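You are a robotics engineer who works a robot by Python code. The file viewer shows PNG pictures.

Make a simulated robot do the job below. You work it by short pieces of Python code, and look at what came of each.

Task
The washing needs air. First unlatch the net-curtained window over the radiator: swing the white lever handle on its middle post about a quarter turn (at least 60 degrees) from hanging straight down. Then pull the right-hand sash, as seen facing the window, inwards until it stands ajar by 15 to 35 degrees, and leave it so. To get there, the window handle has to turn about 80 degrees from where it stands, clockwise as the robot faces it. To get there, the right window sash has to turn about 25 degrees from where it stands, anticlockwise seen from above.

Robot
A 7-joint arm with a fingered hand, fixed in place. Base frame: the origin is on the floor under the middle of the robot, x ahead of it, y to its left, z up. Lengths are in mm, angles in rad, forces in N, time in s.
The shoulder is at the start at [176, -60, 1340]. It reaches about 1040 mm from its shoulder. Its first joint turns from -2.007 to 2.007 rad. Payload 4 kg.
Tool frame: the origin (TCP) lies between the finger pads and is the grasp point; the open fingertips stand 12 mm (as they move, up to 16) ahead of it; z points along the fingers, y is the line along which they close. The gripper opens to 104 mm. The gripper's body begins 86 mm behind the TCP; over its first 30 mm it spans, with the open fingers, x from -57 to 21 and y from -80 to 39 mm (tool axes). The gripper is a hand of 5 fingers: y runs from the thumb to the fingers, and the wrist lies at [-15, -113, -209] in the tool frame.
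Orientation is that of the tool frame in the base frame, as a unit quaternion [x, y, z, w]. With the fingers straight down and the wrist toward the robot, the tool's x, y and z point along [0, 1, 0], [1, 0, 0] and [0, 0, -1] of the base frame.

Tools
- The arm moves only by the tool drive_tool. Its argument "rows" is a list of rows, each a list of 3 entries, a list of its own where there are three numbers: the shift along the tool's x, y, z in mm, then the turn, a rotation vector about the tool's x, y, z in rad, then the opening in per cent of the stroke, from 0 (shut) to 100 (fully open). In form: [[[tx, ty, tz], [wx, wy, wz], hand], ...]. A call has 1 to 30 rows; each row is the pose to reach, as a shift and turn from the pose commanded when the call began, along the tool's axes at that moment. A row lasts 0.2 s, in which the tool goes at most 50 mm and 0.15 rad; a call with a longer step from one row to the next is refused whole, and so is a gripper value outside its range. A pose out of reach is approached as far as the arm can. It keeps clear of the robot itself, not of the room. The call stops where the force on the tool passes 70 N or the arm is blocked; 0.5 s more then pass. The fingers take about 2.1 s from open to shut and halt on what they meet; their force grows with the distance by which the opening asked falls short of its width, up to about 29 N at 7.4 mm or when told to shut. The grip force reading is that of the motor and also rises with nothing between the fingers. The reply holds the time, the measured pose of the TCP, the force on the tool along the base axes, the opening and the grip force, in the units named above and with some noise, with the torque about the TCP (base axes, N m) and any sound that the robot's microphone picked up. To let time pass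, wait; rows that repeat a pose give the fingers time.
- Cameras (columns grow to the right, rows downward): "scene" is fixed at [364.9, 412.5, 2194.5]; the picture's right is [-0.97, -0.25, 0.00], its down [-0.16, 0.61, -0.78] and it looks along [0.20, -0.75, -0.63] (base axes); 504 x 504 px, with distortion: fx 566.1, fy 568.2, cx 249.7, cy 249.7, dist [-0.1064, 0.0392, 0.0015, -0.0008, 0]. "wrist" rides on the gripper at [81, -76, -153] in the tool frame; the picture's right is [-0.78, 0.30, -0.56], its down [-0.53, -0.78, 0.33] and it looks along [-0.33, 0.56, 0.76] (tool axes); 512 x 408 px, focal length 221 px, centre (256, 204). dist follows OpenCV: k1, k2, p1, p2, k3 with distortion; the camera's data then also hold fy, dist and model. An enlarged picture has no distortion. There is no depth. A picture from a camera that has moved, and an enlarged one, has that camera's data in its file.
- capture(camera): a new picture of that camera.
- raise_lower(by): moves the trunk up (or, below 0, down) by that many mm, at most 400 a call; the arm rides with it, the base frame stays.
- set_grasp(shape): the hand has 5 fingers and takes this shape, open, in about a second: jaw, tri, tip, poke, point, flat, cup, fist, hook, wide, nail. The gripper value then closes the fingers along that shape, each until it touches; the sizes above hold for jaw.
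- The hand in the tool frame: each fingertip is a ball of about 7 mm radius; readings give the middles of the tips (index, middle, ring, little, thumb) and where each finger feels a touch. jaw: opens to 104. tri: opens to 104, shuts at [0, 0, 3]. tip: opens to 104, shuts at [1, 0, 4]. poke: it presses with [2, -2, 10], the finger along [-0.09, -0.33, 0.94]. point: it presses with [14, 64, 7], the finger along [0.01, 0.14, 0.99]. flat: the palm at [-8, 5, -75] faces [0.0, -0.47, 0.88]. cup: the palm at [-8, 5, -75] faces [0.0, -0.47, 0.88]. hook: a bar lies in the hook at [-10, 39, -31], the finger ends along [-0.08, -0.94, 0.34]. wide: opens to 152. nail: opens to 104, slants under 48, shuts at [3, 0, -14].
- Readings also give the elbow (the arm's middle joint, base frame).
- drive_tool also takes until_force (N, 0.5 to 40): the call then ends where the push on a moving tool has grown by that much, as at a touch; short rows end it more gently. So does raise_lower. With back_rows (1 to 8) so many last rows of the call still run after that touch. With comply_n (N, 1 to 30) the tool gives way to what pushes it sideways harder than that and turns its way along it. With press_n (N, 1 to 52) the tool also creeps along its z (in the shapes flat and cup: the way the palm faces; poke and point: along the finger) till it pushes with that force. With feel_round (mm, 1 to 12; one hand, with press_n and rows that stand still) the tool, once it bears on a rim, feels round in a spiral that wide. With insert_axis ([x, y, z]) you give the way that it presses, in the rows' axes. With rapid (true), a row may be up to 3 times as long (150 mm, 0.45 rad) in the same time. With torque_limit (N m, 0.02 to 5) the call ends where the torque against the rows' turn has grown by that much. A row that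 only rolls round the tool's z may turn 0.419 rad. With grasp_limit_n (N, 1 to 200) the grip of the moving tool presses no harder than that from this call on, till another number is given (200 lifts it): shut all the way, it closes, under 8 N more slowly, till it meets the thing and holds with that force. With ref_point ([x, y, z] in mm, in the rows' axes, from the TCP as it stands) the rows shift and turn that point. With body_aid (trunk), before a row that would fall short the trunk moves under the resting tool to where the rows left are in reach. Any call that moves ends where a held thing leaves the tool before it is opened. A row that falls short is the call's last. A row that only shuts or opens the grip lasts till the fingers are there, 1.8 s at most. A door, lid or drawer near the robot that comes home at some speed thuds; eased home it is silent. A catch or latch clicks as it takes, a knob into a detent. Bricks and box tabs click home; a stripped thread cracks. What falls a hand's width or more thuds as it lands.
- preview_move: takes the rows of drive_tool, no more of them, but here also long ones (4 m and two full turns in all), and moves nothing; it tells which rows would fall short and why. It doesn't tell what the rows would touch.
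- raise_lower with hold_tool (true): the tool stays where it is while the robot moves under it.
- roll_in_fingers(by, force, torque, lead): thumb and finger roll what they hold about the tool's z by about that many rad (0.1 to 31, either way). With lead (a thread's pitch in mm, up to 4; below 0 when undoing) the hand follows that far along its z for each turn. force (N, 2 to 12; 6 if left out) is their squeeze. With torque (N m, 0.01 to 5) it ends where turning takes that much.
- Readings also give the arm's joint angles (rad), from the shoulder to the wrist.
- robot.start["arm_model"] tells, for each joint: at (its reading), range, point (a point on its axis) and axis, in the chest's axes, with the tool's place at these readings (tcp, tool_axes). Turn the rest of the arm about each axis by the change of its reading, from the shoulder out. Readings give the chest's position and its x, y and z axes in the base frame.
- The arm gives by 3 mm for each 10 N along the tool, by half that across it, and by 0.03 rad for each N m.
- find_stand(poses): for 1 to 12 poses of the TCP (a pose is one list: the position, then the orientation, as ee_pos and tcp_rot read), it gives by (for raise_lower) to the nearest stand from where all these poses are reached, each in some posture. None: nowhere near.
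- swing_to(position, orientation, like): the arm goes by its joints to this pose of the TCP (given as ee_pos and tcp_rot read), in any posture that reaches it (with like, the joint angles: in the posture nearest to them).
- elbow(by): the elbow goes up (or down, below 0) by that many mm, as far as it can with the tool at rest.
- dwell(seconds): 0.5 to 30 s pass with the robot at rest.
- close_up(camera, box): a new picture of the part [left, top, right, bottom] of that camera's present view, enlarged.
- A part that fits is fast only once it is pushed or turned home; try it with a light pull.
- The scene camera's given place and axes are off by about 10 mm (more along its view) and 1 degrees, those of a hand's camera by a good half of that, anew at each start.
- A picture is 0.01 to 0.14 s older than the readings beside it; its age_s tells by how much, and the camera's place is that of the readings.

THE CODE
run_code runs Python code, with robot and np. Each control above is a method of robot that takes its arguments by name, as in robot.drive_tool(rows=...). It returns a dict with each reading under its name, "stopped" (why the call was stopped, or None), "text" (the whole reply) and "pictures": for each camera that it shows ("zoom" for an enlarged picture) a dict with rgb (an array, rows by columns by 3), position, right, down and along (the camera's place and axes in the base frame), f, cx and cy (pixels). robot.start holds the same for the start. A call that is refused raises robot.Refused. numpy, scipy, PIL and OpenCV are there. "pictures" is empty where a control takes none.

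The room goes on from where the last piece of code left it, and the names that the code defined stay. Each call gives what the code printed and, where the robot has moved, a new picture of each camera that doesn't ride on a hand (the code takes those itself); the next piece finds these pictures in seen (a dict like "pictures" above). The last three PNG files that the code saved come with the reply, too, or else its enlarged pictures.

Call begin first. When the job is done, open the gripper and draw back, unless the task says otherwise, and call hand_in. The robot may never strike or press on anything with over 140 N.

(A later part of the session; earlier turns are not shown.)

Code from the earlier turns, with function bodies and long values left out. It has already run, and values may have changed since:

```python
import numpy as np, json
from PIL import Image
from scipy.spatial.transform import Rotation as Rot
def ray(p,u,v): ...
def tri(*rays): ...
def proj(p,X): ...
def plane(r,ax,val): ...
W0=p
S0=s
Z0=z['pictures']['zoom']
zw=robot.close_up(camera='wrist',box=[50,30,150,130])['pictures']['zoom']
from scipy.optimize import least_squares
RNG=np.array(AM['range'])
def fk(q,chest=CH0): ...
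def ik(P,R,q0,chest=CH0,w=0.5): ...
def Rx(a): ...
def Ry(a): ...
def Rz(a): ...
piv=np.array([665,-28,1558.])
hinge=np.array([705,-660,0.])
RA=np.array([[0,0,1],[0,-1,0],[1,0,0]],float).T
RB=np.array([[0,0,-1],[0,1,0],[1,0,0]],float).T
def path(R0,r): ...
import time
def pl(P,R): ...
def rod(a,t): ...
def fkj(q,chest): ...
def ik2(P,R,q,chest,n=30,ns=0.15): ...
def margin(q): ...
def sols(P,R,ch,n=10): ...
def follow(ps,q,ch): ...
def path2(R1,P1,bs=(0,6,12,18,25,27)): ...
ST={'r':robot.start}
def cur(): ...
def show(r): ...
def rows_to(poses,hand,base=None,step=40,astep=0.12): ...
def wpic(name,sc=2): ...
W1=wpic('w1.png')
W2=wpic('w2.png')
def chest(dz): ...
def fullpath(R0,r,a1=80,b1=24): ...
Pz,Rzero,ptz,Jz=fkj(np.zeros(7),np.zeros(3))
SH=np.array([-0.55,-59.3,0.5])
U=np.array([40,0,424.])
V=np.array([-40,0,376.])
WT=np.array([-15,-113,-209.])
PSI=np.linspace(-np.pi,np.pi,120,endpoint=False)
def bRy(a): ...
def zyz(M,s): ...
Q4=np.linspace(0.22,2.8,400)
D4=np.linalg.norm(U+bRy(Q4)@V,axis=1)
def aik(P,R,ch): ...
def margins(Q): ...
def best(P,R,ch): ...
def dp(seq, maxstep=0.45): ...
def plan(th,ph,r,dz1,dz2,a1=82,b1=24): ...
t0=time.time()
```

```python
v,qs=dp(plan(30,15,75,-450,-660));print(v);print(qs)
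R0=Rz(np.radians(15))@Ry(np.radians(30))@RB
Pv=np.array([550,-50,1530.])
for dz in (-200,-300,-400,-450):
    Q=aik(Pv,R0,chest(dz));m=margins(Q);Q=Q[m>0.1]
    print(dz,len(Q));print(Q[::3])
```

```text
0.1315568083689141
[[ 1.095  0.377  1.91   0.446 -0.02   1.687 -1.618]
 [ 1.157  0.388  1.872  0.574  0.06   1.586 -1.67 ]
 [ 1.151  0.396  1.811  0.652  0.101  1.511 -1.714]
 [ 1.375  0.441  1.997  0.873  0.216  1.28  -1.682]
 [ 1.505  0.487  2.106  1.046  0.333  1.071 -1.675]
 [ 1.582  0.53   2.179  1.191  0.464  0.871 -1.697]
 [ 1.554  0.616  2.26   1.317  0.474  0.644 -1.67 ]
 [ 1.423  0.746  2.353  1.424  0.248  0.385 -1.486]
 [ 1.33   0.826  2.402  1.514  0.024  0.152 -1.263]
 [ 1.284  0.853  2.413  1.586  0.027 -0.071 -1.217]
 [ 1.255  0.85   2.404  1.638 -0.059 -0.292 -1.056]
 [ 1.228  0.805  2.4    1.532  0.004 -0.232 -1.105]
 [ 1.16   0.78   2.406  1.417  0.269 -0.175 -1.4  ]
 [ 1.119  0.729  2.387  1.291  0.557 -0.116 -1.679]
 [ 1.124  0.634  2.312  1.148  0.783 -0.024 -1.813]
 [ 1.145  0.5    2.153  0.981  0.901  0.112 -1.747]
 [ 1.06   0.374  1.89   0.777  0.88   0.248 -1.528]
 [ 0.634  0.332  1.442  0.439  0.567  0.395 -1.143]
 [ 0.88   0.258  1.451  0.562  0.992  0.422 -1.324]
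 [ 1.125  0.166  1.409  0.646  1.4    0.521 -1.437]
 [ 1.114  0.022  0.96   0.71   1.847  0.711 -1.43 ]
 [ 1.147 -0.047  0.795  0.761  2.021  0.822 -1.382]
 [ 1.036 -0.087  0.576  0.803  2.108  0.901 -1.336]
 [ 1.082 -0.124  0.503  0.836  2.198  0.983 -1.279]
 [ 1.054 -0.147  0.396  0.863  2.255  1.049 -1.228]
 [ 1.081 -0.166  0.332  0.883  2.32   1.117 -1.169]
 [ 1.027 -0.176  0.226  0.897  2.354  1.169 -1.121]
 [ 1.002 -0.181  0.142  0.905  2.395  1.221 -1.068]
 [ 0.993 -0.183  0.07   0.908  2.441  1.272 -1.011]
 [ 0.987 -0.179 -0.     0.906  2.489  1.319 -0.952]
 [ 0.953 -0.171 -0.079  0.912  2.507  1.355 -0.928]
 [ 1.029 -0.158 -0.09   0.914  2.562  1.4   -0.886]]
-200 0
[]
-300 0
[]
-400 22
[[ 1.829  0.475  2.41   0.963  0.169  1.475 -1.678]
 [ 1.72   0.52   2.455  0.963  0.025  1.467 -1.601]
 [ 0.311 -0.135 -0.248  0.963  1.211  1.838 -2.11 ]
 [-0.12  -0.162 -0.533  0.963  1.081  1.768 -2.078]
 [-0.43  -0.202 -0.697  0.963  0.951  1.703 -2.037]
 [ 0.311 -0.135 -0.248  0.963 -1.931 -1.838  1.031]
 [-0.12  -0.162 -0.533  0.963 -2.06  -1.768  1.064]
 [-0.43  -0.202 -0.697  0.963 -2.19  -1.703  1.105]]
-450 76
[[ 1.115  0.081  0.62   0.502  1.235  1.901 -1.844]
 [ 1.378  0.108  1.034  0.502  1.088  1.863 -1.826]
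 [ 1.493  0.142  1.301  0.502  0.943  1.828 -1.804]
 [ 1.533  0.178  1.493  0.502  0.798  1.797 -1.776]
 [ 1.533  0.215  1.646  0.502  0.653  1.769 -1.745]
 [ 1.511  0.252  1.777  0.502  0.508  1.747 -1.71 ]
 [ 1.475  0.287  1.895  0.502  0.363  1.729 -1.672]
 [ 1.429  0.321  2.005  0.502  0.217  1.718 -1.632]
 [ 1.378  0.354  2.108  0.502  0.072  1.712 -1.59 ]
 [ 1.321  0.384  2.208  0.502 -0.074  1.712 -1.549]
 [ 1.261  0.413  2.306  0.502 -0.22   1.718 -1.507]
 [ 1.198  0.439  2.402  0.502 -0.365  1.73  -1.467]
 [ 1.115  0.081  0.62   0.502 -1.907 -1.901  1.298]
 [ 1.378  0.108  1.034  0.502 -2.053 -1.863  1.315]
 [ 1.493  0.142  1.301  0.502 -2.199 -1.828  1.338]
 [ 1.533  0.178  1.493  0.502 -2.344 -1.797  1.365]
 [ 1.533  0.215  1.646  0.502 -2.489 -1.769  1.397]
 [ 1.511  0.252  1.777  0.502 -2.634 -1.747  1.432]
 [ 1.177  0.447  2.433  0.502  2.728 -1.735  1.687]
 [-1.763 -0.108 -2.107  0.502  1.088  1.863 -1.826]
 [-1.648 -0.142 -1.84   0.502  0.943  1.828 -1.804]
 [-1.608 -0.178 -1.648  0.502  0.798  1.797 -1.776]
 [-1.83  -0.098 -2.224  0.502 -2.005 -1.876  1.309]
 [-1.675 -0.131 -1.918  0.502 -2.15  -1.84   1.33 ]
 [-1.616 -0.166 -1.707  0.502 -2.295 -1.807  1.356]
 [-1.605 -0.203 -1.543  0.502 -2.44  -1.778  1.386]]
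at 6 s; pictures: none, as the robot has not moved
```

```python
CC=[(1338.3,175.3),(1139.8,213.3)]
for by in (-125,-125):
    r=robot.raise_lower(by=by);show(r);CC.append((r['chest position'][2],r['chest position'][0]))
ch=np.array(r['chest position']);q0=np.array(r['joint angles'])
HP=np.array([[x,y,z] for x in(-58,24) for y,z in((74,11),(-68,11),(50,-70),(-80,-100),(-150,-200),(-20,-140))]+[[105,-76,-153],[81,-76,-130]])
def swingcheck(q0,q1,ch):
    for s in np.linspace(0,1,9):
        P,R,pts,_=fkj(q0+(q1-q0)*s,ch);H=P+HP@R.T
        print(round(s,2),P.round(0),'hand box',H.min(0).round(0),H.max(0).round(0),'elbow',pts[3].round(0))
Pv=np.array([520,-70,1510.])
Q=aik(Pv,R0,ch);Q=Q[margins(Q)>0.1];print(Q[::3])
q1=Q[np.abs(Q-[1.4,.35,2.0,.6,.2,1.7,-1.6]).sum(1).argmin()];print(q1)
swingcheck(q0,q1,ch)
```

```text
stop None t 7.8 pos [439.8, -330.2, 1469.7] F [1.2, 0.9, -0.4] M [0.01, 0.0, 0.03] w 103.2 0.0 
 q [0.553, -0.258, -0.23, 1.22, -0.178, 1.536, 0.15] elb [168.4, -30.1, 1436.2] chest [235.4, 0.3, 1013.2]
stop None t 9.9 pos [440.1, -331.0, 1344.2] F [0.3, 0.6, -1.1] M [0.0, -0.04, 0.0] w 103.2 0.0 
 q [0.513, -0.297, -0.281, 1.248, -0.192, 1.539, 0.133] elb [178.1, -26.6, 1305.3] chest [258.5, -1.0, 891.2]
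[[-0.216 -0.192 -0.692  0.836  1.123  1.895 -1.979]
 [-0.293 -0.205 -0.719  0.836 -2.063 -1.875  1.173]]
[-0.216 -0.192 -0.692  0.836  1.123  1.895 -1.979]
0.0 [ 439. -329. 1346.] hand box [ 309. -423. 1335.] [ 499. -191. 1547.] elbow [ 176.  -27. 1308.]
0.12 [ 461. -299. 1355.] hand box [ 310. -390. 1343.] [ 535. -170. 1558.] elbow [ 177.  -38. 1309.]
0.25 [ 481. -269. 1368.] hand box [ 319. -347. 1355.] [ 558. -141. 1568.] elbow [ 179.  -49. 1310.]
0.38 [ 497. -239. 1385.] hand box [ 331. -302. 1366.] [ 574. -125. 1578.] elbow [ 183.  -59. 1311.]
0.5 [ 510. -208. 1404.] hand box [ 325. -295. 1379.] [ 601. -124. 1589.] elbow [ 187.  -68. 1312.]
0.62 [ 521. -176. 1426.] hand box [ 327. -294. 1396.] [ 612. -108. 1604.] elbow [ 193.  -77. 1312.]
0.75 [ 527. -142. 1452.] hand box [ 335. -286. 1418.] [ 604.  -66. 1621.] elbow [ 199.  -84. 1313.]
0.88 [ 527. -106. 1480.] hand box [ 340. -271. 1447.] [ 579.  -29. 1640.] elbow [ 206.  -91. 1313.]
1.0 [ 520.  -69. 1510.] hand box [ 361. -262. 1484.] [ 575.   12. 1660.] elbow [ 214.  -96. 1314.]
at 10 s; pictures: scene
```

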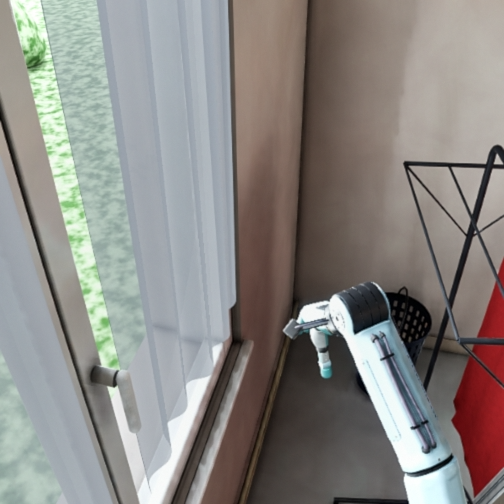

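```python
def chest(dz):return np.array([175.3-0.186*dz,-0.5,1338.5+dz])
for nm,R00 in (('A',RA),('B',RB)):
 print(nm,'th',(-40,-20,0,20,35,45,55,65))
 for ph in (-60,-40,-20,0,20,40,60,80):
  o=[]
  for th in (-40,-20,0,20,35,45,55,65):
    R1=Ry(np.radians(ph))@Rx(np.radians(82))@Ry(np.radians(th))@R00
    P,R=path2(R1,piv+[0,70,-10],(23,))[0]
    m=max((best(P,R,chest(dz))[0],dz) for dz in range(30,-800,-20))
    o.append('%5.2f(%4d)'%m)
  print(str(ph).rjust(4),*o)
for th in (0,15,30,40):
 for ph in (0,15,25):
  o=[]
  for dz1 in (-350,-450):
   for dz2 in (-600,-630,-660,-690,-720):
    v,q=dp(plan(th,ph,75,dz1,dz2,b1=23));o.append('%.2f'%v if v>0 else 'x%d'%q)
  print(th,ph,o)
```

```text
A th (-40, -20, 0, 20, 35, 45, 55, 65)
 -60  0.26(-650)  0.20(-690)  0.29(-710)  0.21(-690)  0.35(-670)  0.26(-650)  0.17(-610)  0.15(-590)
 -40  0.14(-590)  0.13(-610)  0.25(-630)  0.13(-610)  0.12(-590)  0.10(-570)  0.07(-550)  0.09(-530)
 -20  0.06(-530)  0.07(-550)  0.05(-550)  0.03(-530)  0.01(-510) -0.01(-490)  0.04(  30)  0.09(  30)
   0 -0.02(-470) -0.03(-470) -0.03(-470) -0.05(-450) -0.07(-430) -0.02(  30)  0.06(  30)  0.13(  30)
  20 -0.09(-410) -0.10(-390) -0.12(-370) -0.12(-350) -0.05(  30)  0.04(  30)  0.13(  30)  0.21(  30)
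  40 -0.06(  30) -0.14(-290) -0.15(-270) -0.08(  30)  0.04(  30)  0.13(  30)  0.23(  30)  0.32(  30)
  60  0.05(  30)  0.01(  30)  0.01(  30)  0.10(  30)  0.17(  30)  0.18(  30)  0.18(  30)  0.18(  30)
  80  0.17(  30)  0.18(  30)  0.14(  30)  0.05(  30)  0.03(  30)  0.07(  30)  0.12(  30)  0.17(  30)
B th (-40, -20, 0, 20, 35, 45, 55, 65)
 -60  0.32(-790)  0.06(-790)  0.03(-790)  0.22(-790)  0.39(-750)  0.45(-710)  0.53(-670)  0.46(-650)
 -40  0.25(-790)  0.04(-790)  0.04(-790)  0.15(-770)  0.42(-750)  0.32(-710)  0.51(-690)  0.52(-650)
 -20  0.15(-750)  0.19(-770)  0.13(-750)  0.19(-730)  0.28(-710)  0.40(-690)  0.44(-670)  0.44(-650)
   0  0.35(-710)  0.11(-690)  0.24(-690)  0.24(-670)  0.25(-670)  0.35(-650)  0.40(-650)  0.41(-630)
  20  0.16(-630)  0.11(-610)  0.34(-610)  0.21(-590)  0.25(-590)  0.26(-590)  0.32(-610)  0.40(-610)
  40  0.25(-570)  0.08(-530)  0.16(-530)  0.18(-530)  0.16(-530)  0.22(-550)  0.19(-550)  0.24(-570)
  60  0.08(-490)  0.06(-470)  0.06(-450)  0.07(-450)  0.08(-470)  0.11(  30)  0.19(-510)  0.21(-530)
  80  0.05(-430) -0.01(-410) -0.00(-390)  0.00(-390)  0.07(  30)  0.14(  30)  0.19(  30)  0.22(  10)
0 0 ['x0', 'x0', 'x0', 'x0', 'x0', 'x0', 'x0', 'x0', 'x0', 'x0']
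0 15 ['x0', 'x0', 'x0', 'x0', 'x0', 'x0', 'x0', 'x0', 'x0', 'x0']
0 25 ['x19', 'x19', 'x19', 'x19', 'x20', 'x19', 'x19', 'x19', 'x19', 'x20']
15 0 ['x0', 'x0', 'x0', 'x0', 'x0', 'x0', 'x0', 'x0', 'x0', 'x0']
15 15 ['x18', 'x18', 'x19', 'x20', 'x17', 'x18', 'x18', 'x19', 'x20', 'x17']
15 25 ['x19', 'x19', 'x19', 'x20', 'x21', 'x19', 'x19', 'x19', 'x20', 'x21']
30 0 ['x6', 'x6', 'x6', 'x6', 'x6', 'x19', 'x20', 'x22', 'x17', 'x16']
30 15 ['x20', 'x20', 'x21', 'x23', 'x17', 'x21', 'x23', '0.00', '0.00', 'x17']
30 25 ['x22', 'x23', 'x26', '0.05', 'x17', 'x22', 'x23', 'x26', '0.05', 'x17']
40 0 ['x21', 'x23', 'x17', 'x17', 'x16', 'x0', 'x0', 'x0', 'x0', 'x0']
40 15 ['x25', '0.05', '0.06', 'x17', 'x17', 'x0', 'x0', 'x0', 'x0', 'x0']
40 25 ['x25', '0.02', '0.09', 'x17', 'x17', 'x0', 'x0', 'x0', 'x0', 'x0']
at 10 s; pictures: none, as the robot has not moved
```

```python
def pullseq(th,ph,dz,r=75,a1=82,b1=25):
    R1=Rx(np.radians(a1))@Rz(np.radians(ph))@Ry(np.radians(th))@RB;P1=piv+Rx(np.radians(a1))@[0,0,-r]
    return [(hinge+Rz(b)@(P1-hinge),Rz(b)@R1,chest(dz)) for b in np.radians(np.linspace(0,b1,14))]
def turnseq(th,ph,dz,r=75,a1=85):
    R0=Rz(np.radians(ph))@Ry(np.radians(th))@RB;P0=piv+[0,0,-r]
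    return [(P0-50*R0[:,2],R0,chest(dz))]+[(piv+Rx(a)@(P0-piv),Rx(a)@R0,chest(dz)) for a in np.radians(np.linspace(0,a1,9))]
f=lambda v:'%5.2f'%v[0] if v[0]>0 else ' x%-3d'%v[1]
print('pull dz',list(range(-620,-800,-20)))
for th in (20,30,40,45):
 for ph in (15,30,45):
  print(th,ph,*[f(dp(pullseq(th,ph,dz))) for dz in range(-620,-800,-20)])
print('turn dz',list(range(-200,-560,-50)))
for th in (10,20,30,40):
 for ph in (0,15,30):
  print(th,ph,*[f(dp(turnseq(th,ph,dz))) for dz in range(-200,-560,-50)])
```

```text
pull dz [-620, -640, -660, -680, -700, -720, -740, -760, -780]
20 15  x3    x4    x5    x8    0.06  x0    x0    x0    x0  
20 30  x4    x4    x5    x7    x9    0.03  x0    x0    x0  
20 45  x6    x6    x7    x8    x10   x12   x0    x0    x0  
30 15  x5    x7    0.03  0.09  x0    x0    x0    x0    x0  
30 30  x6    x7    x9    0.03  0.08  x0    x0    x0    x0  
30 45  x8    x9    x11   0.01  0.05  x0    x0    x0    x0  
40 15  0.02  0.07  0.12  0.19  x0    x0    x0    x0    x0  
40 30  0.00  0.04  0.08  0.13  x0    x0    x0    x0    x0  
40 45  x13   0.03  0.07  0.12  x0    x0    x0    x0    x0  
45 15  0.07  0.11  0.17  x0    x0    x0    x0    x0    x0  
45 30  0.04  0.08  0.13  x0    x0    x0    x0    x0    x0  
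45 45  0.05  0.08  0.12  x0    x0    x0    x0    x0    x0  
turn dz [-200, -250, -300, -350, -400, -450, -500, -550]
10 0  0.02  x0    x0    x0    x0    x0    x4    x6  
10 15  0.16  0.11  0.07  0.05  x6    0.04  0.01  x7  
10 30  0.26  0.21  0.13  0.13  0.16  0.15  0.15  x0  
20 0  0.03  x0    x0    x0    x0    x5    x6    x0  
20 15  0.16  0.13  0.10  0.10  0.03  0.07  0.04  x0  
20 30  0.27  0.20  0.16  0.14  0.20  0.22  x0    x0  
30 0  0.07  0.03  0.01  0.01  0.05  0.02  x0    x0  
30 15  0.20  0.17  0.17  0.14  0.12  0.12  x0    x0  
30 30  0.22  0.21  0.16  0.21  0.32  x0    x0    x0  
40 0  0.14  0.12  0.13  0.14  0.13  x0    x0    x0  
40 15  0.27  0.18  0.17  0.14  0.21  x0    x0    x0  
40 30  0.19  0.22  0.27  0.25  0.06  x0    x0    x0
at 10 s; pictures: none, as the robot has not moved
```

```python
v,qs=dp(plan(40,15,85,-400,-675,b1=24));print(v);print(qs if v>0 else qs)
r=robot.raise_lower(by=47);show(r)
ch=np.array(r['chest position']);q0=np.array(r['joint angles'])
R0=Rz(np.radians(15))@Ry(np.radians(40))@RB
Pv=np.array([560,-55,1475.])
Q=aik(Pv,R0,ch);Q=Q[margins(Q)>0.05];print(Q[::3])
```

```text
0.14364950086622827
[[-1.492 -0.13  -1.631  0.72  -2.307 -1.811  1.303]
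 [-1.386 -0.082 -1.615  0.836 -2.231 -1.768  1.203]
 [-1.427 -0.045 -1.702  0.924 -2.187 -1.725  1.125]
 [-1.484  0.105 -2.064  1.073 -1.777 -1.796  1.067]
 [-1.624  0.155 -2.255  1.209 -1.59  -1.77   1.079]
 [-1.668  0.207 -2.335  1.334 -1.408 -1.748  1.102]
 [-1.601  0.281 -2.33   1.448 -1.191 -1.758  1.148]
 [-1.551  0.356 -2.328  1.55  -0.98  -1.755  1.217]
 [-1.463  0.458 -2.313  1.639 -0.738 -1.758  1.332]
 [-1.559  0.479 -2.339  1.714 -0.62  -1.654  1.362]
 [-1.658  0.495 -2.356  1.774 -0.498 -1.536  1.374]
 [-1.608  0.497 -2.374  1.665 -0.495 -1.483  1.474]
 [-1.545  0.49  -2.38   1.544 -0.492 -1.429  1.574]
 [-1.419  0.495 -2.371  1.41  -0.457 -1.388  1.707]
 [-1.325  0.466 -2.349  1.257 -0.454 -1.322  1.806]
 [-1.159  0.444 -2.307  1.077 -0.416 -1.256  1.935]
 [-0.94   0.402 -2.218  0.847 -0.379 -1.162  2.065]
 [-0.527  0.294 -1.79   0.462 -0.485 -0.97   2.174]
 [-0.795  0.15  -1.534  0.55  -0.903 -0.941  2.04 ]
 [-0.941 -0.016 -1.174  0.613 -1.328 -0.84   1.95 ]
 [-0.654 -0.076 -0.796  0.661 -1.395 -0.84   1.945]
 [-0.309 -0.102 -0.522  0.699 -1.319 -0.895  1.964]
 [ 0.047 -0.12  -0.301  0.728 -1.195 -0.975  2.003]
 [ 0.334 -0.139 -0.163  0.75  -1.064 -1.059  2.057]
 [ 0.471 -0.156 -0.138  0.766 -0.968 -1.127  2.112]
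 [ 0.608 -0.166 -0.126  0.775 -0.863 -1.196  2.176]
 [ 0.744 -0.17  -0.121  0.778 -0.751 -1.262  2.249]
 [ 0.763 -0.171 -0.183  0.776 -0.68  -1.308  2.31 ]
 [ 0.762 -0.165 -0.26   0.768 -0.611 -1.347  2.372]
 [ 0.725 -0.156 -0.361  0.753 -0.55  -1.379  2.432]
 [ 0.809 -0.126 -0.395  0.739 -0.458 -1.418  2.484]
 [ 0.867 -0.093 -0.443  0.72  -0.372 -1.449  2.532]]
stop None t 11.1 pos [440.9, -329.7, 1390.9] F [0.5, -0.8, 0.1] M [-0.01, 0.02, -0.01] w 103.2 0.1 
 q [0.497, -0.284, -0.278, 1.239, -0.199, 1.539, 0.148] elb [172.7, -31.0, 1351.4] chest [250.7, -0.9, 937.3]
[[ 1.865  0.53   2.453  1.1    0.137  1.531 -1.587]
 [ 1.75   0.578  2.491  1.1    0.002  1.525 -1.5  ]
 [ 0.346 -0.182 -0.194  1.1    1.098  1.908 -2.108]
 [-0.038 -0.206 -0.434  1.1    0.98   1.833 -2.062]
 [-0.341 -0.244 -0.593  1.1    0.861  1.764 -2.008]
 [ 0.346 -0.182 -0.194  1.1   -2.044 -1.908  1.033]
 [-0.038 -0.206 -0.434  1.1   -2.161 -1.833  1.079]
 [-0.341 -0.244 -0.593  1.1   -2.28  -1.764  1.133]]
at 11 s; pictures: scene
```

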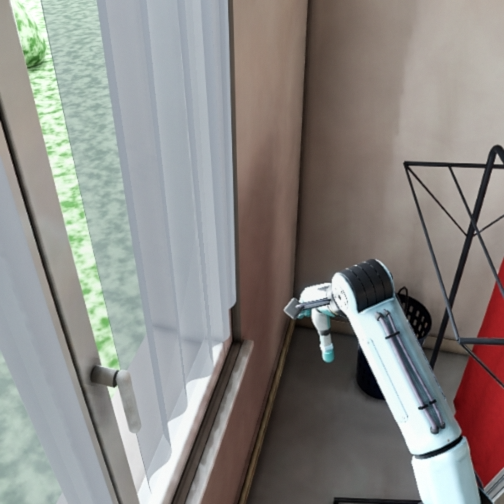

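```python
q1=np.array([-0.038,-0.206,-0.434,1.1,0.98,1.833,-2.062])
def maxx(q0,q1,ch):
    return max((lambda a:(a[0]+HP@a[1].T)[:,0].max())(fkj(q0+(q1-q0)*s,ch)) for s in np.linspace(0,1,21))
mx=maxx(q0,q1,ch);print(mx)
if mx<645:
    show(robot.swing_to(position=Pv.tolist(),orientation=Rot.from_matrix(R0).as_quat().tolist(),like=q1.tolist()))
    W3=wpic('w3.png')
```

```text
631.8583960979213
stop None t 14.3 pos [559.4, -55.4, 1474.7] F [-0.7, 0.1, 0.3] M [-0.04, -0.03, 0.02] w 103.7 0.1 
 q [-0.065, -0.204, -0.454, 1.089, 0.974, 1.838, -2.056] elb [200.5, -79.4, 1356.6] chest [249.5, -0.7, 936.6]
at 14 s; pictures: scene, w3.png
```

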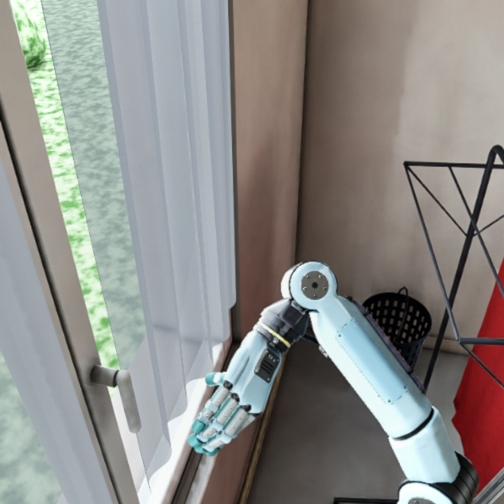

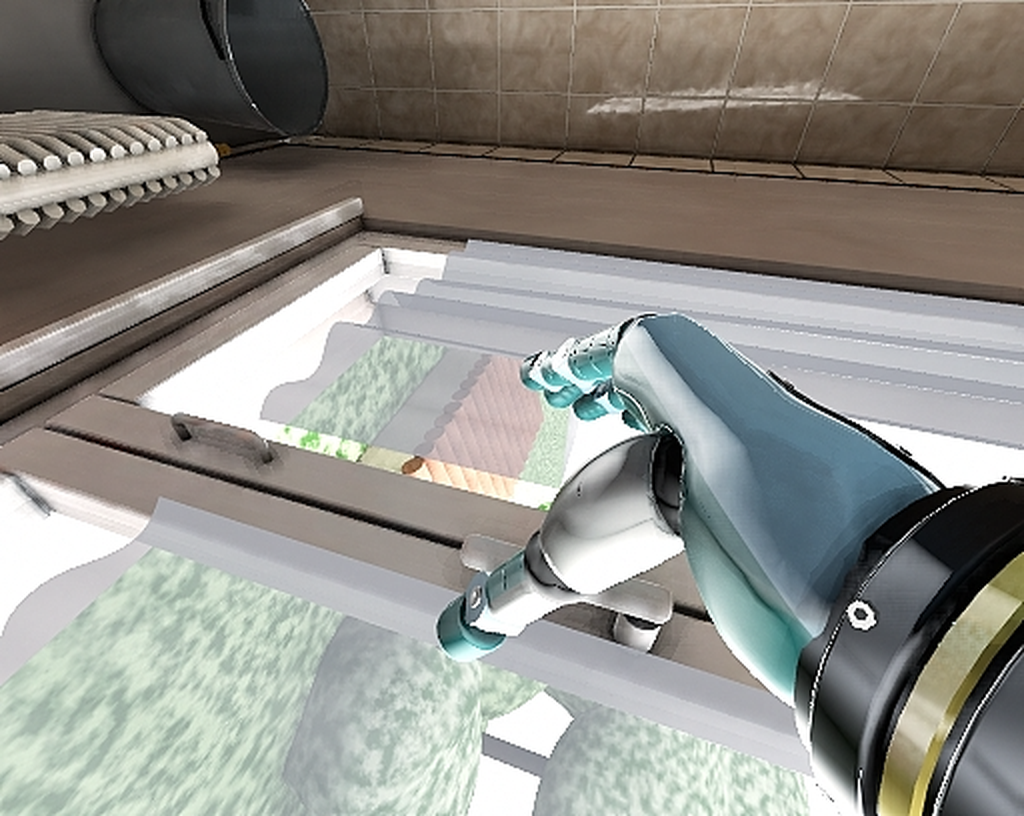

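```python
def zoom(cam,box,name,sc=2):
    p=robot.close_up(camera=cam,box=box)['pictures']['zoom'];h,w=p['rgb'].shape[:2]
    Image.fromarray(p['rgb']).resize((w*sc,h*sc),Image.LANCZOS).save(name);return p
Z3=zoom('wrist',[220,240,360,350],'z3.png')
rows=rows_to([(np.array([560,45,1475.]),R0)],100)
print(robot.preview_move(rows=rows)['text'])
show(robot.drive_tool(rows=rows))
W4=wpic('w4.png')
uv=proj(W4,[[665,-28,1570],[665,-28,1435],[715,-28,1560]]);print(uv)
c=(uv.min(0)+uv.max(0))/2
Z4=zoom('wrist',[int(c[0]-75),int(min(c[1]-60,287)),int(c[0]+75),int(min(c[1]+60,407))],'z4.png')
```

```text
every row is in reach
fingertips at the last pose, as now bent (base frame): [[545.0, 101.0, 1469.0], [556.0, 105.0, 1481.0], [564.0, 107.0, 1497.0], [559.0, 104.0, 1521.0], [578.0, -11.0, 1474.0]]
stop None t 15.5 pos [560.3, 44.8, 1473.7] F [-0.2, -0.5, 0.2] M [-0.02, -0.04, -0.01] w 103.7 0.1 
 q [-0.099, -0.276, -0.164, 1.175, 0.829, 1.595, -1.895] elb [171.4, -74.2, 1354.6] chest [249.5, -0.6, 936.6]
[[342.854 434.222]
 [190.621 370.114]
 [318.023 435.729]]
at 15 s; pictures: scene, z3.png, w4.png, z4.png
```

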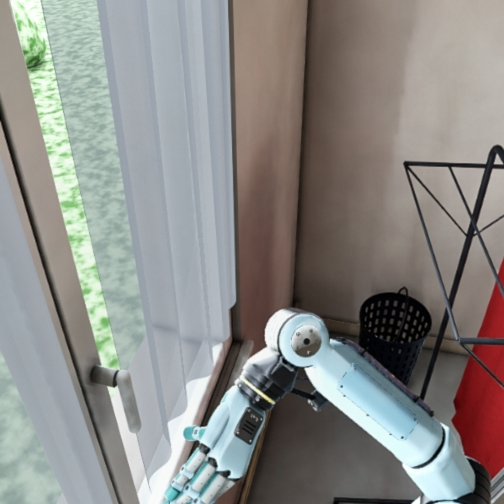

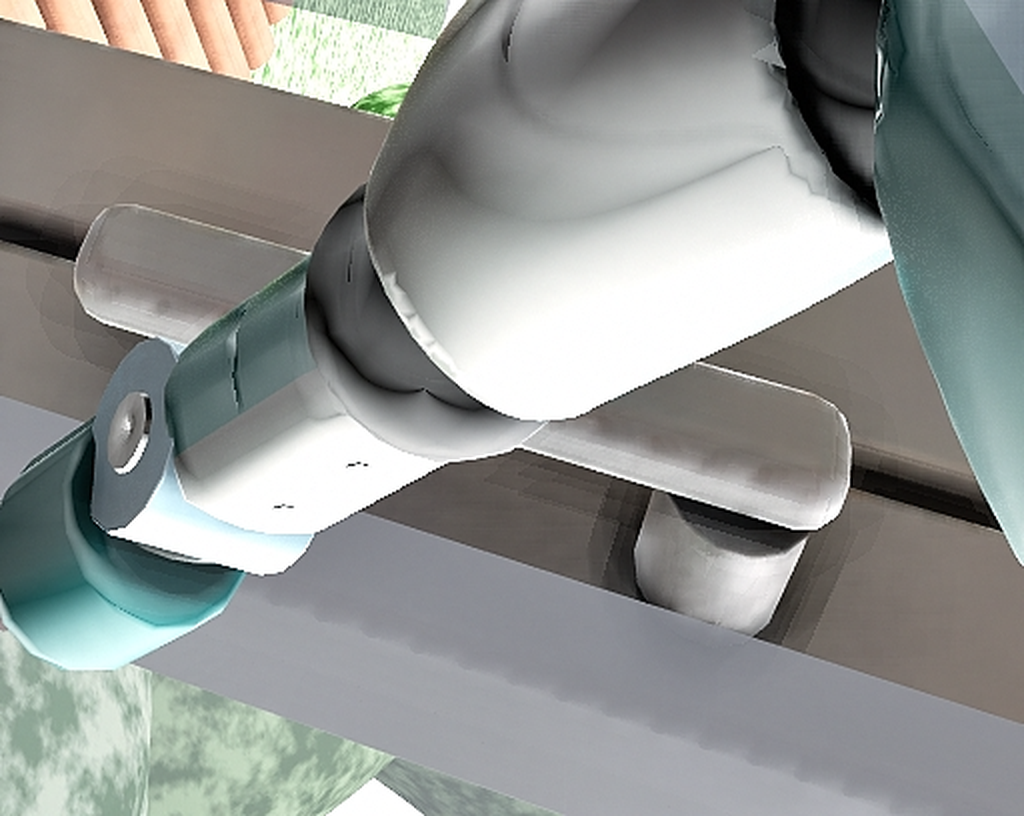

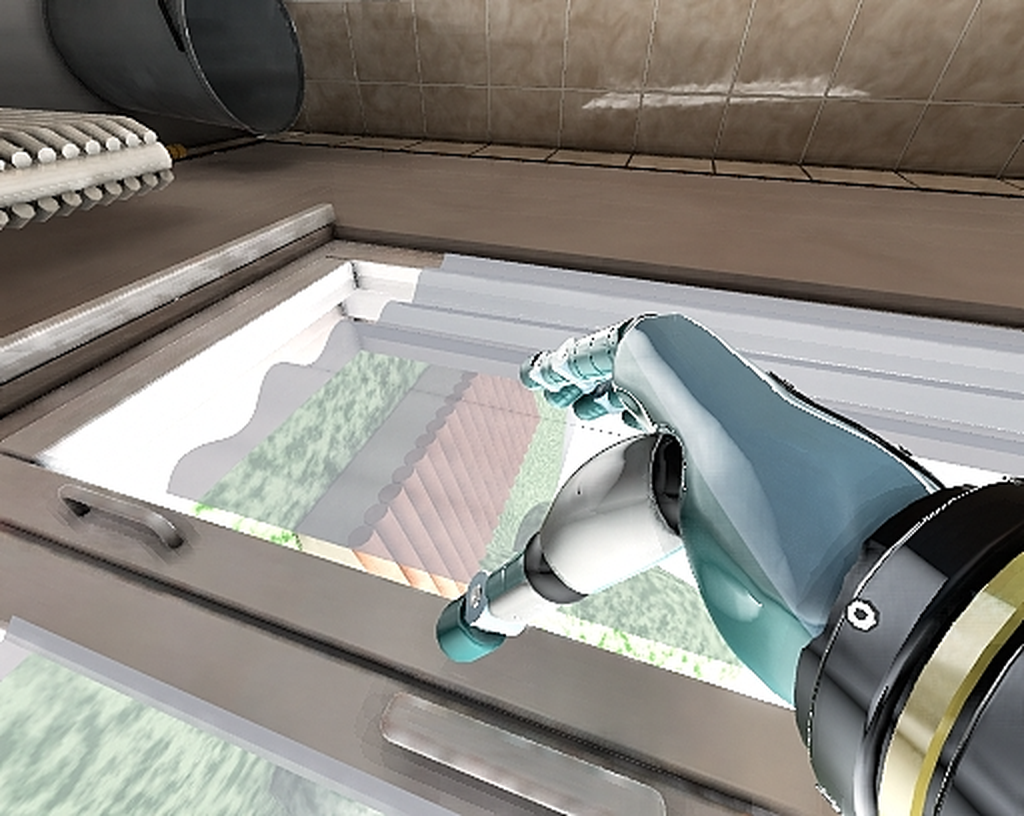

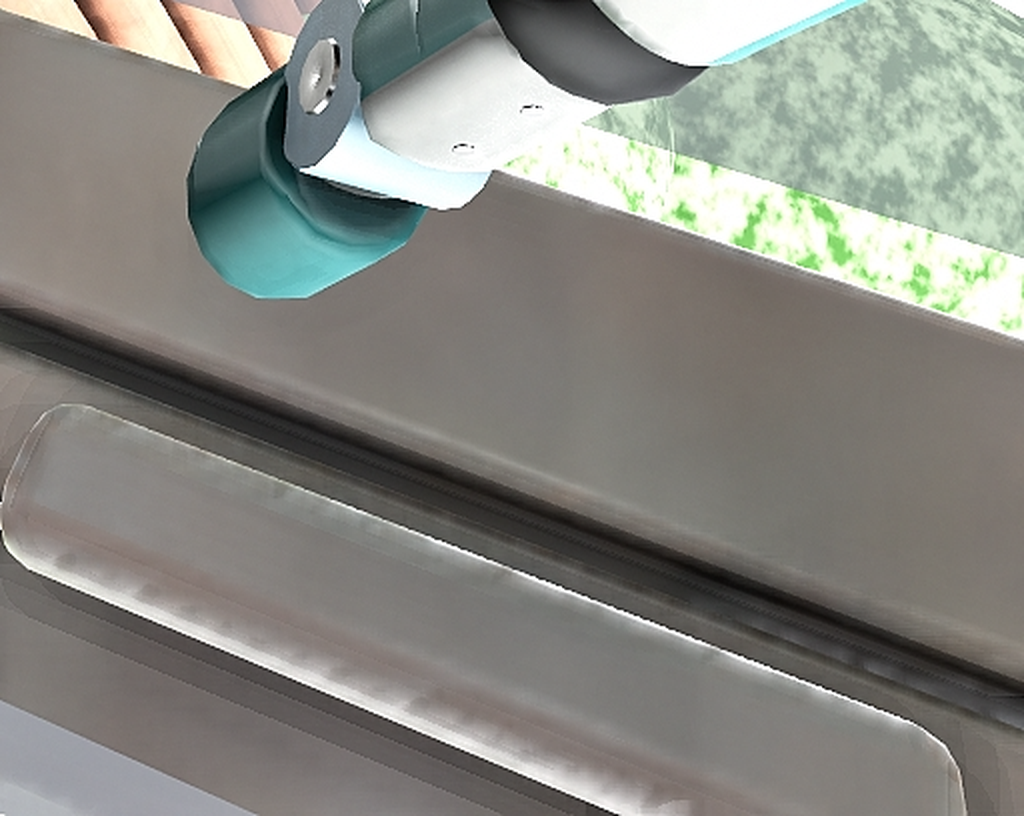

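```python
b3=ray(Z3,92/2,262/2);b4=ray(Z4,25/2,482/2);b0=ray(zw,215,362);b1=ray(W1,178/2,76/2)
print('bottom',tri(b3,b4),tri(b3,b4,b0,b1))
t3=ray(Z3,838/2,465/2);t0_=ray(zw,211,178)
print('top',tri(t3,t0_),tri(t3,t0_,ray(Z0,252,183)))
print('curtain corner',tri(ray(W3,160/2,499/2),ray(W4,12/2,618/2)),tri(ray(W3,160/2,499/2),ray(W4,12/2,618/2),ray(W0,204/2,338/2),ray(W1,209/2,267/2)))
print('left frame corner',tri(ray(W3,363/2,229/2),ray(W4,334/2,238/2)))
print('left curtain corner',tri(ray(W3,469/2,240/2),ray(W4,446/2,255/2)))
print('pull foot1',tri(ray(W3,183/2,432/2),ray(W4,75/2,510/2),ray(W1,155/2,254/2),ray(W0,162/2,323/2)))
print('pull foot2',tri(ray(W3,268/2,457/2),ray(W4,177/2,541/2),ray(W1,154/2,200/2),ray(W0,160/2,290/2)))
# planes of vertical lines (lever mid line, gap) in the horizontal plane
def hline(r):o,d=r;return o[:2],d[:2]/np.linalg.norm(d[:2])
def tri2(*rs):
    A=np.zeros((2,2));b=np.zeros(2);L=[hline(r) for r in rs]
    for o,d in L:M=np.eye(2)-np.outer(d,d);A+=M;b+=M@o
    X=np.linalg.solve(A,b);return X,[round(float((X-o)[0]*d[1]-(X-o)[1]*d[0]),1) for o,d in L]
print('lever',tri2(ray(Z3,700/2,432/2),ray(Z4,500/2,666/2),ray(zw,213,280),ray(W1,176/2,30/2)))
print('gap',tri2(ray(Z3,940/2,487/2),ray(Z4,500/2,507/2),ray(zw,223,60),ray(W1,183/2,150/2)))
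print('curtain edge',tri2(ray(Z3,900/2,682/2),ray(Z4,100/2,748/2),ray(zw,290,200),ray(W1,215/2,150/2)))
```

```text
bottom (array([ 678.653,  -15.566, 1428.999]), [0.20756830768586182, 0.20756830768614148]) (array([ 676.459,  -20.003, 1428.906]), [2.8792900059861464, 4.076530528641925, 2.850151099998592, 4.388992172293013])
top (array([ 671.924,  -21.164, 1559.718]), [3.745959428960403, 3.745959428960418]) (array([ 665.302,  -26.638, 1562.787]), [6.497084406794892, 4.789245508829773, 4.343537424110726])
curtain corner (array([ 695.012,  -38.164, 1174.722]), [0.25271803759617867, 0.2527180375962328]) (array([ 699.763,  -38.94 , 1168.422]), [3.112052658588846, 1.326439456606961, 1.708281260854809, 3.0323000102674618])
left frame corner (array([730.35 , 718.306, 868.179]), [0.257851946866424, 0.2578519468661661])
left curtain corner (array([ 689.399,  606.394, 1177.674]), [1.2605998933868052, 1.2605998933866718])
pull foot1 (array([ 713.617,   39.275, 1098.811]), [2.8101889958250474, 1.782049053746268, 3.12027157518406, 1.1887097435432474])
pull foot2 (array([ 718.714,   41.267, 1198.041]), [2.4144126893923414, 4.3950572704703506, 4.778267966263887, 2.485911743206062])
lever (array([690.229, -11.564]), [3.9, -0.8, -0.6, -2.5])
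gap (array([743.988,  22.011]), [5.7, -1.0, -2.4, -2.3])
curtain edge (array([707.246, -35.218]), [4.0, -0.9, -1.9, -1.3])
at 15 s; pictures: none, as the robot has not moved
```

```python
def corr(p,x):
    A=np.stack([p['right'],p['down'],p['along']],1);A2=A@Rot.from_rotvec(x[3:6]).as_matrix()
    d=dict(p);d['position']=np.array(p['position'])+A@x[:3];d['right'],d['down'],d['along']=A2.T;return d
OBS={
'bot':[(zw,215,362,3),(W1,89,38,1),(Z3,46,131,3),(Z4,12.5,241,4),(Z0,289,365,3)],
'top':[(zw,211,178,4),(Z3,419,232,4),(Z0,252,183,3)],
'cur':[(W0,102,169,.7),(W1,104.5,133.5,.7),(W3,80,249.5,.7),(W4,6,309,.7)],
'p1':[(W3,91.5,216,1),(W4,37.5,255,1),(W1,77.5,127,1),(W0,81,161.5,1)],
'p2':[(W3,134,228.5,1),(W4,88.5,270.5,1),(W1,77,100,1),(W0,80,145,1)],
'fc':[(W0,233,264,1),(W1,254,259.5,1),(W2,195,178,1),(S0,240,341,2)],
'sc':[(W0,233,275,1),(W1,253.5,272,1),(W2,204,187,1),(S0,253,341,2)],
'r1':[(W0,75,389.5,1),(W1,74,401.5,1),(W2,174.5,350,1)],
'r2':[(W0,189,390.5,1),(W1,199.5,400.5,1),(W2,238.5,273.5,1)],
'r3':[(W0,158,329.5,1),(W1,165,332.5,1),(W2,181,271.5,1)],
'lf':[(W3,181.5,114.5,1),(W4,167,119,1)],
}
LINES={'lev':[(Z3,350,216,1.5),(Z4,250,333,1.5),(zw,213,280,1.5),(W1,88,15,.7),(Z0,270,275,2)],
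'gap':[(Z3,470,243.5,2),(Z3,10,114,2),(Z4,250,253.5,3),(zw,223,60,2),(W1,91.5,75,.7),(W1,92.5,150,.7),(W3,30,215.5,.7)],
'ce':[(Z3,450,341,1),(Z3,200,261,1),(Z4,50,374,1),(zw,290,200,1),(W1,107.5,75,.7)]}
isS=lambda p:p['position'][2]>2150
names=list(OBS);ln=list(LINES)
X0=np.concatenate([tri(*[ray(p,u,v) for p,u,v,s in OBS[n]])[0] for n in names]+[tri2(*[ray(p,u,v) for p,u,v,s in LINES[n]])[0] for n in ln])
def resid(x):
    o=[x[:3]/4,x[3:6]/.008,x[6:9]/10,x[9:12]/.017];k=12
    for n in names:
        for p,u,v,s in OBS[n]:o.append((proj(corr(p,x[6:12] if isS(p) else x[:6]),x[k:k+3])[0]-[u,v])/s)
        k+=3
    for n in ln:
        for p,u,v,s in LINES[n]:
            oo,d=ray(corr(p,x[6:12] if isS(p) else x[:6]),u,v);w_=x[k:k+2]-oo[:2]
            o.append([(w_[0]*d[1]-w_[1]*d[0])/np.linalg.norm(w_)*p['f']/np.hypot(s,p['f']*.003)])
        k+=2
    return np.concatenate(o)
s_=least_squares(resid,np.r_[np.zeros(12),X0],loss='soft_l1',x_scale='jac');x=s_.x
print(x[:6],x[6:12],np.sqrt(np.mean(s_.fun**2)))
sd=np.sqrt(np.diag(np.linalg.inv(s_.jac.T@s_.jac)))
for i,n in enumerate(names):print(n,x[12+3*i:15+3*i].round(1),sd[12+3*i:15+3*i].round(1))
k=12+3*len(names)
for i,n in enumerate(ln):print(n,x[k+2*i:k+2*i+2].round(1),sd[k+2*i:k+2*i+2].round(1))
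CW=x[:6].copy();CS=x[6:12].copy()
```

```text
[-3.298  1.423 -5.578 -0.001  0.005  0.001] [ 1.066  9.813  2.206  0.005 -0.015 -0.   ] 0.4315410772406993
bot [ 674.5  -21.8 1429. ] [2.3 2.4 4.8]
top [ 671.7  -22.2 1560.6] [2.3 2.6 4.7]
cur [ 693.6  -42.8 1174. ] [3.1 2.2 5.7]
p1 [ 708.9   35.2 1104. ] [5.2 3.6 8.6]
p2 [ 718.6   40.4 1196.8] [5.3 3.6 7.2]
fc [ 721.4 -711.5  891.6] [10.3 15.9 29.5]
sc [ 681.2 -748.6  859.1] [ 9.5 17.6 31. ]
r1 [ -77.7 -445.7    6.4] [ 29.7  12.  111.4]
r2 [   51.1 -1144.    -12.6] [ 24.8  59.  121.9]
r3 [ 333.6 -744.6  -56.2] [  8.5  38.3 143.3]
lf [728.6 711.8 873.6] [29.8 78.  59.8]
lev [673.7 -21.5] [2.9 2.6]
gap [725.4  10.7] [5.9 3.9]
ce [691.2 -43.6] [3.6 2.5]
at 15 s; pictures: none, as the robot has not moved
```

```python
piv=np.array([673.5,-21.8,1551.]);hinge=np.array([720,-695,0.])
rr=88;P0=piv+[0,0,-rr]
def longrows(poses,hand,base=None):
    P0,R0=base if base else cur()
    return [[(R0.T@(P-P0)).tolist(),Rot.from_matrix(R0.T@R).as_rotvec().tolist(),hand] for P,R in poses]
Ppre=P0+[-55,-12,15]
ps=[(Ppre,R0),(P0,R0)]+[(piv+Rx(a)@(P0-piv),Rx(a)@R0) for a in np.radians(np.arange(10,91,10))]
print(robot.preview_move(rows=longrows(ps,45))['text'])
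ch=np.array(ST['r']['chest position']);q=np.array(ST['r']['joint angles'])
for P,R in ps:
    q,e=ik2(P,R,q,ch,20);print(q,round(e,1),round(margin(q),2))
```

```text
every row is in reach
fingertips at the last pose, as now bent (base frame): [[658.0, 73.0, 1608.0], [669.0, 61.0, 1612.0], [677.0, 45.0, 1614.0], [672.0, 21.0, 1611.0], [691.0, 68.0, 1496.0]]
[-0.105 -0.086 -0.464  0.991  1.006  1.788 -2.034] 0.0 0.22
[-0.113  0.006 -0.463  0.956  1.03   1.737 -2.06 ] 0.0 0.27
[-0.127 -0.045 -0.455  1.097  1.14   1.636 -2.048] 0.0 0.27
[-0.146 -0.091 -0.449  1.227  1.258  1.538 -2.047] 0.0 0.22
[-0.167 -0.132 -0.44   1.346  1.385  1.445 -2.058] 0.0 0.18
[-0.188 -0.169 -0.425  1.455  1.526  1.356 -2.082] 0.0 0.15
[-0.207 -0.199 -0.404  1.553  1.683  1.276 -2.121] 0.0 0.11
[-0.223 -0.224 -0.374  1.638  1.858  1.206 -2.173] 0.0 0.09
[-0.236 -0.243 -0.335  1.711  2.051  1.152 -2.239] 0.0 0.07
[-0.242 -0.255 -0.286  1.768  2.261  1.115 -2.313] 0.0 0.06
[-0.24  -0.259 -0.226  1.809  2.482  1.096 -2.39 ] 0.0 0.05
at 15 s; pictures: scene
```

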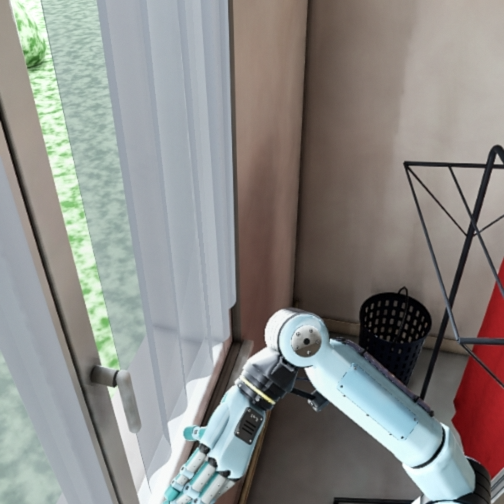

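```python
from PIL import ImageDraw
def mark(p,pts,name,cal,sc=2,box=None):
    im=Image.fromarray(p['rgb']);im=im.resize((im.width*sc,im.height*sc),Image.LANCZOS);d=ImageDraw.Draw(im)
    for u,v in (proj(corr(p,cal),np.array(pts))+.5)*sc:d.ellipse([u-3,v-3,u+3,v+3],outline=(255,0,0))
    im.save(name)
def tips(r=None):
    r=r or ST['r'];return np.array(r['ee_pos'])+np.array(r['fingertips'])@Rot.from_quat(r['tcp_rot']).as_matrix().T
show(robot.drive_tool(rows=rows_to([(np.array([575,-30,1478.]),R0),(Ppre,R0)],48,step=25)))
print(tips())
W5=robot.capture(camera='wrist')['pictures']['wrist']
LV=[piv+[0,0,10],piv,P0,piv+[0,0,-122],piv+[48,0,0]]
mark(W5,LV,'w5.png',CW)
Z5=robot.close_up(camera='scene',box=[70,340,230,500])['pictures']['zoom']
mark(Z5,LV+list(tips()),'z5.png',CS)
```

```text
stop None t 17.2 pos [618.5, -32.0, 1478.2] F [-0.2, -0.9, -0.4] M [-0.02, -0.02, -0.02] w 46.6 0.1 
 q [-0.093, -0.087, -0.443, 0.984, 1.002, 1.785, -2.021] elb [250.2, -75.8, 1362.9] chest [249.6, -0.7, 936.5]
[[ 609.042   -2.103 1471.014]
 [ 620.586    0.821 1483.993]
 [ 627.246    3.579 1498.78 ]
 [ 628.284    6.374 1519.081]
 [ 629.034  -61.272 1476.901]]
at 17 s; pictures: scene, w5.png, z5.png
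```

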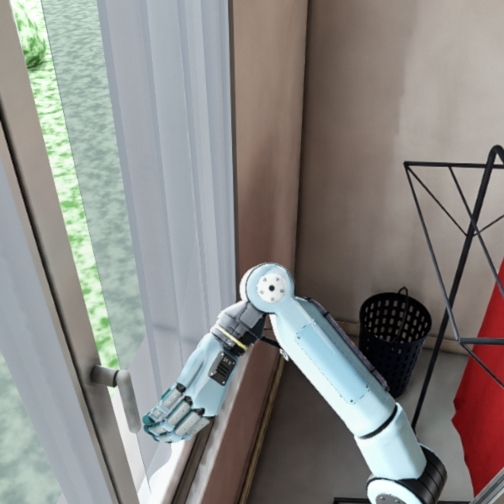

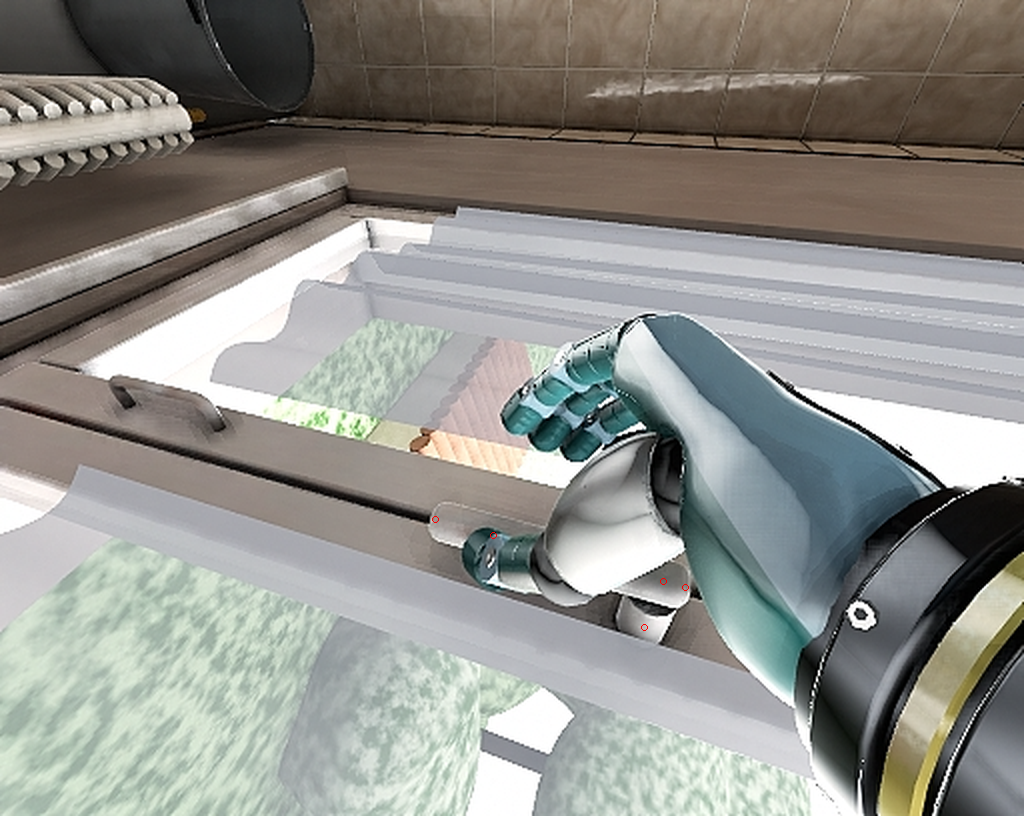

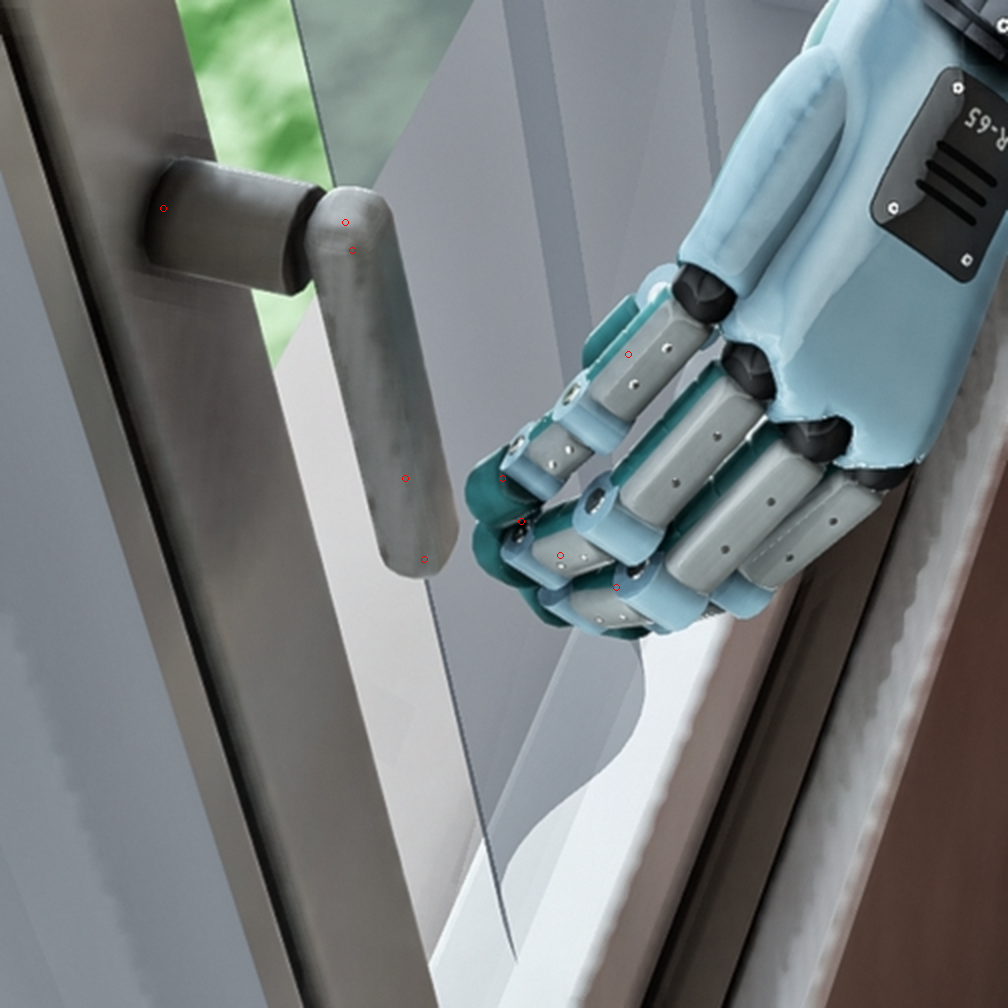

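```python
piv=np.array([672.5,-22.3,1551.]);P0=piv+[0,0,-rr]
r=robot.drive_tool(rows=rows_to([(P0+[-25,-3,6],R0),(P0,R0)],44,step=10),until_force=5);show(r);print(r['text'])
print(tips())
def look(tag,extra=[]):
    W=robot.capture(camera='wrist')['pictures']['wrist']
    uv=proj(W,cur()[0])[0]
    Zw=zoom('wrist',[200,170,360,298],'w'+tag+'.png')
    S=robot.capture(camera='scene')['pictures']['scene'];u,v=proj(corr(S,CS),cur()[0])[0]
    u=np.clip(u,80,424);v=np.clip(v,80,424)
    Zs=zoom('scene',[int(u-80),int(v-80),int(u+80),int(v+80)],'s'+tag+'.png')
    return Zw,Zs
_=look('6')
```

```text
stop None t 20.0 pos [673.3, -23.3, 1463.8] F [-0.7, -0.2, 0.3] M [0.0, -0.01, 0.01] w 46.1 0.1 
 q [-0.089, 0.007, -0.447, 0.951, 1.04, 1.744, -2.063] elb [287.8, -72.3, 1360.6] chest [249.6, -0.7, 936.5]
time: 20.0
ee_pos: [673.3, -23.3, 1463.8]
tcp_rot: [-0.121, 0.898, 0.057, 0.42]
ft_force: [-0.7, -0.2, 0.3]
moment: [0.0, -0.01, 0.01]
width: 46.1
finger_force: 0.1
shape: jaw
fingertips: [[6.4, 29.5, 4.1], [-10.8, 30.4, 3.7], [-27.0, 31.3, 0.5], [-43.5, 32.8, -11.3], [-0.8, -31.0, 2.8]]
joint angles: [-0.089, 0.007, -0.447, 0.951, 1.04, 1.744, -2.063]
elbow: [287.8, -72.3, 1360.6]
joints allow a turn about the tool's z of: [1.047, -0.349]
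trunk travel left (down, up): [-472.0, 438.0]
chest position: [249.6, -0.7, 936.5]
chest axes: [[1.0, 0.0, -0.0009], [0.0, 1.0, 0.0003], [0.0009, -0.0003, 1.0]]
[[ 664.56     4.897 1456.281]
 [ 674.658    8.596 1469.741]
 [ 682.066   11.554 1484.227]
 [ 683.136   13.389 1504.457]
 [ 684.082  -52.485 1462.597]]
at 20 s; pictures: scene, w6.png, s6.png
```

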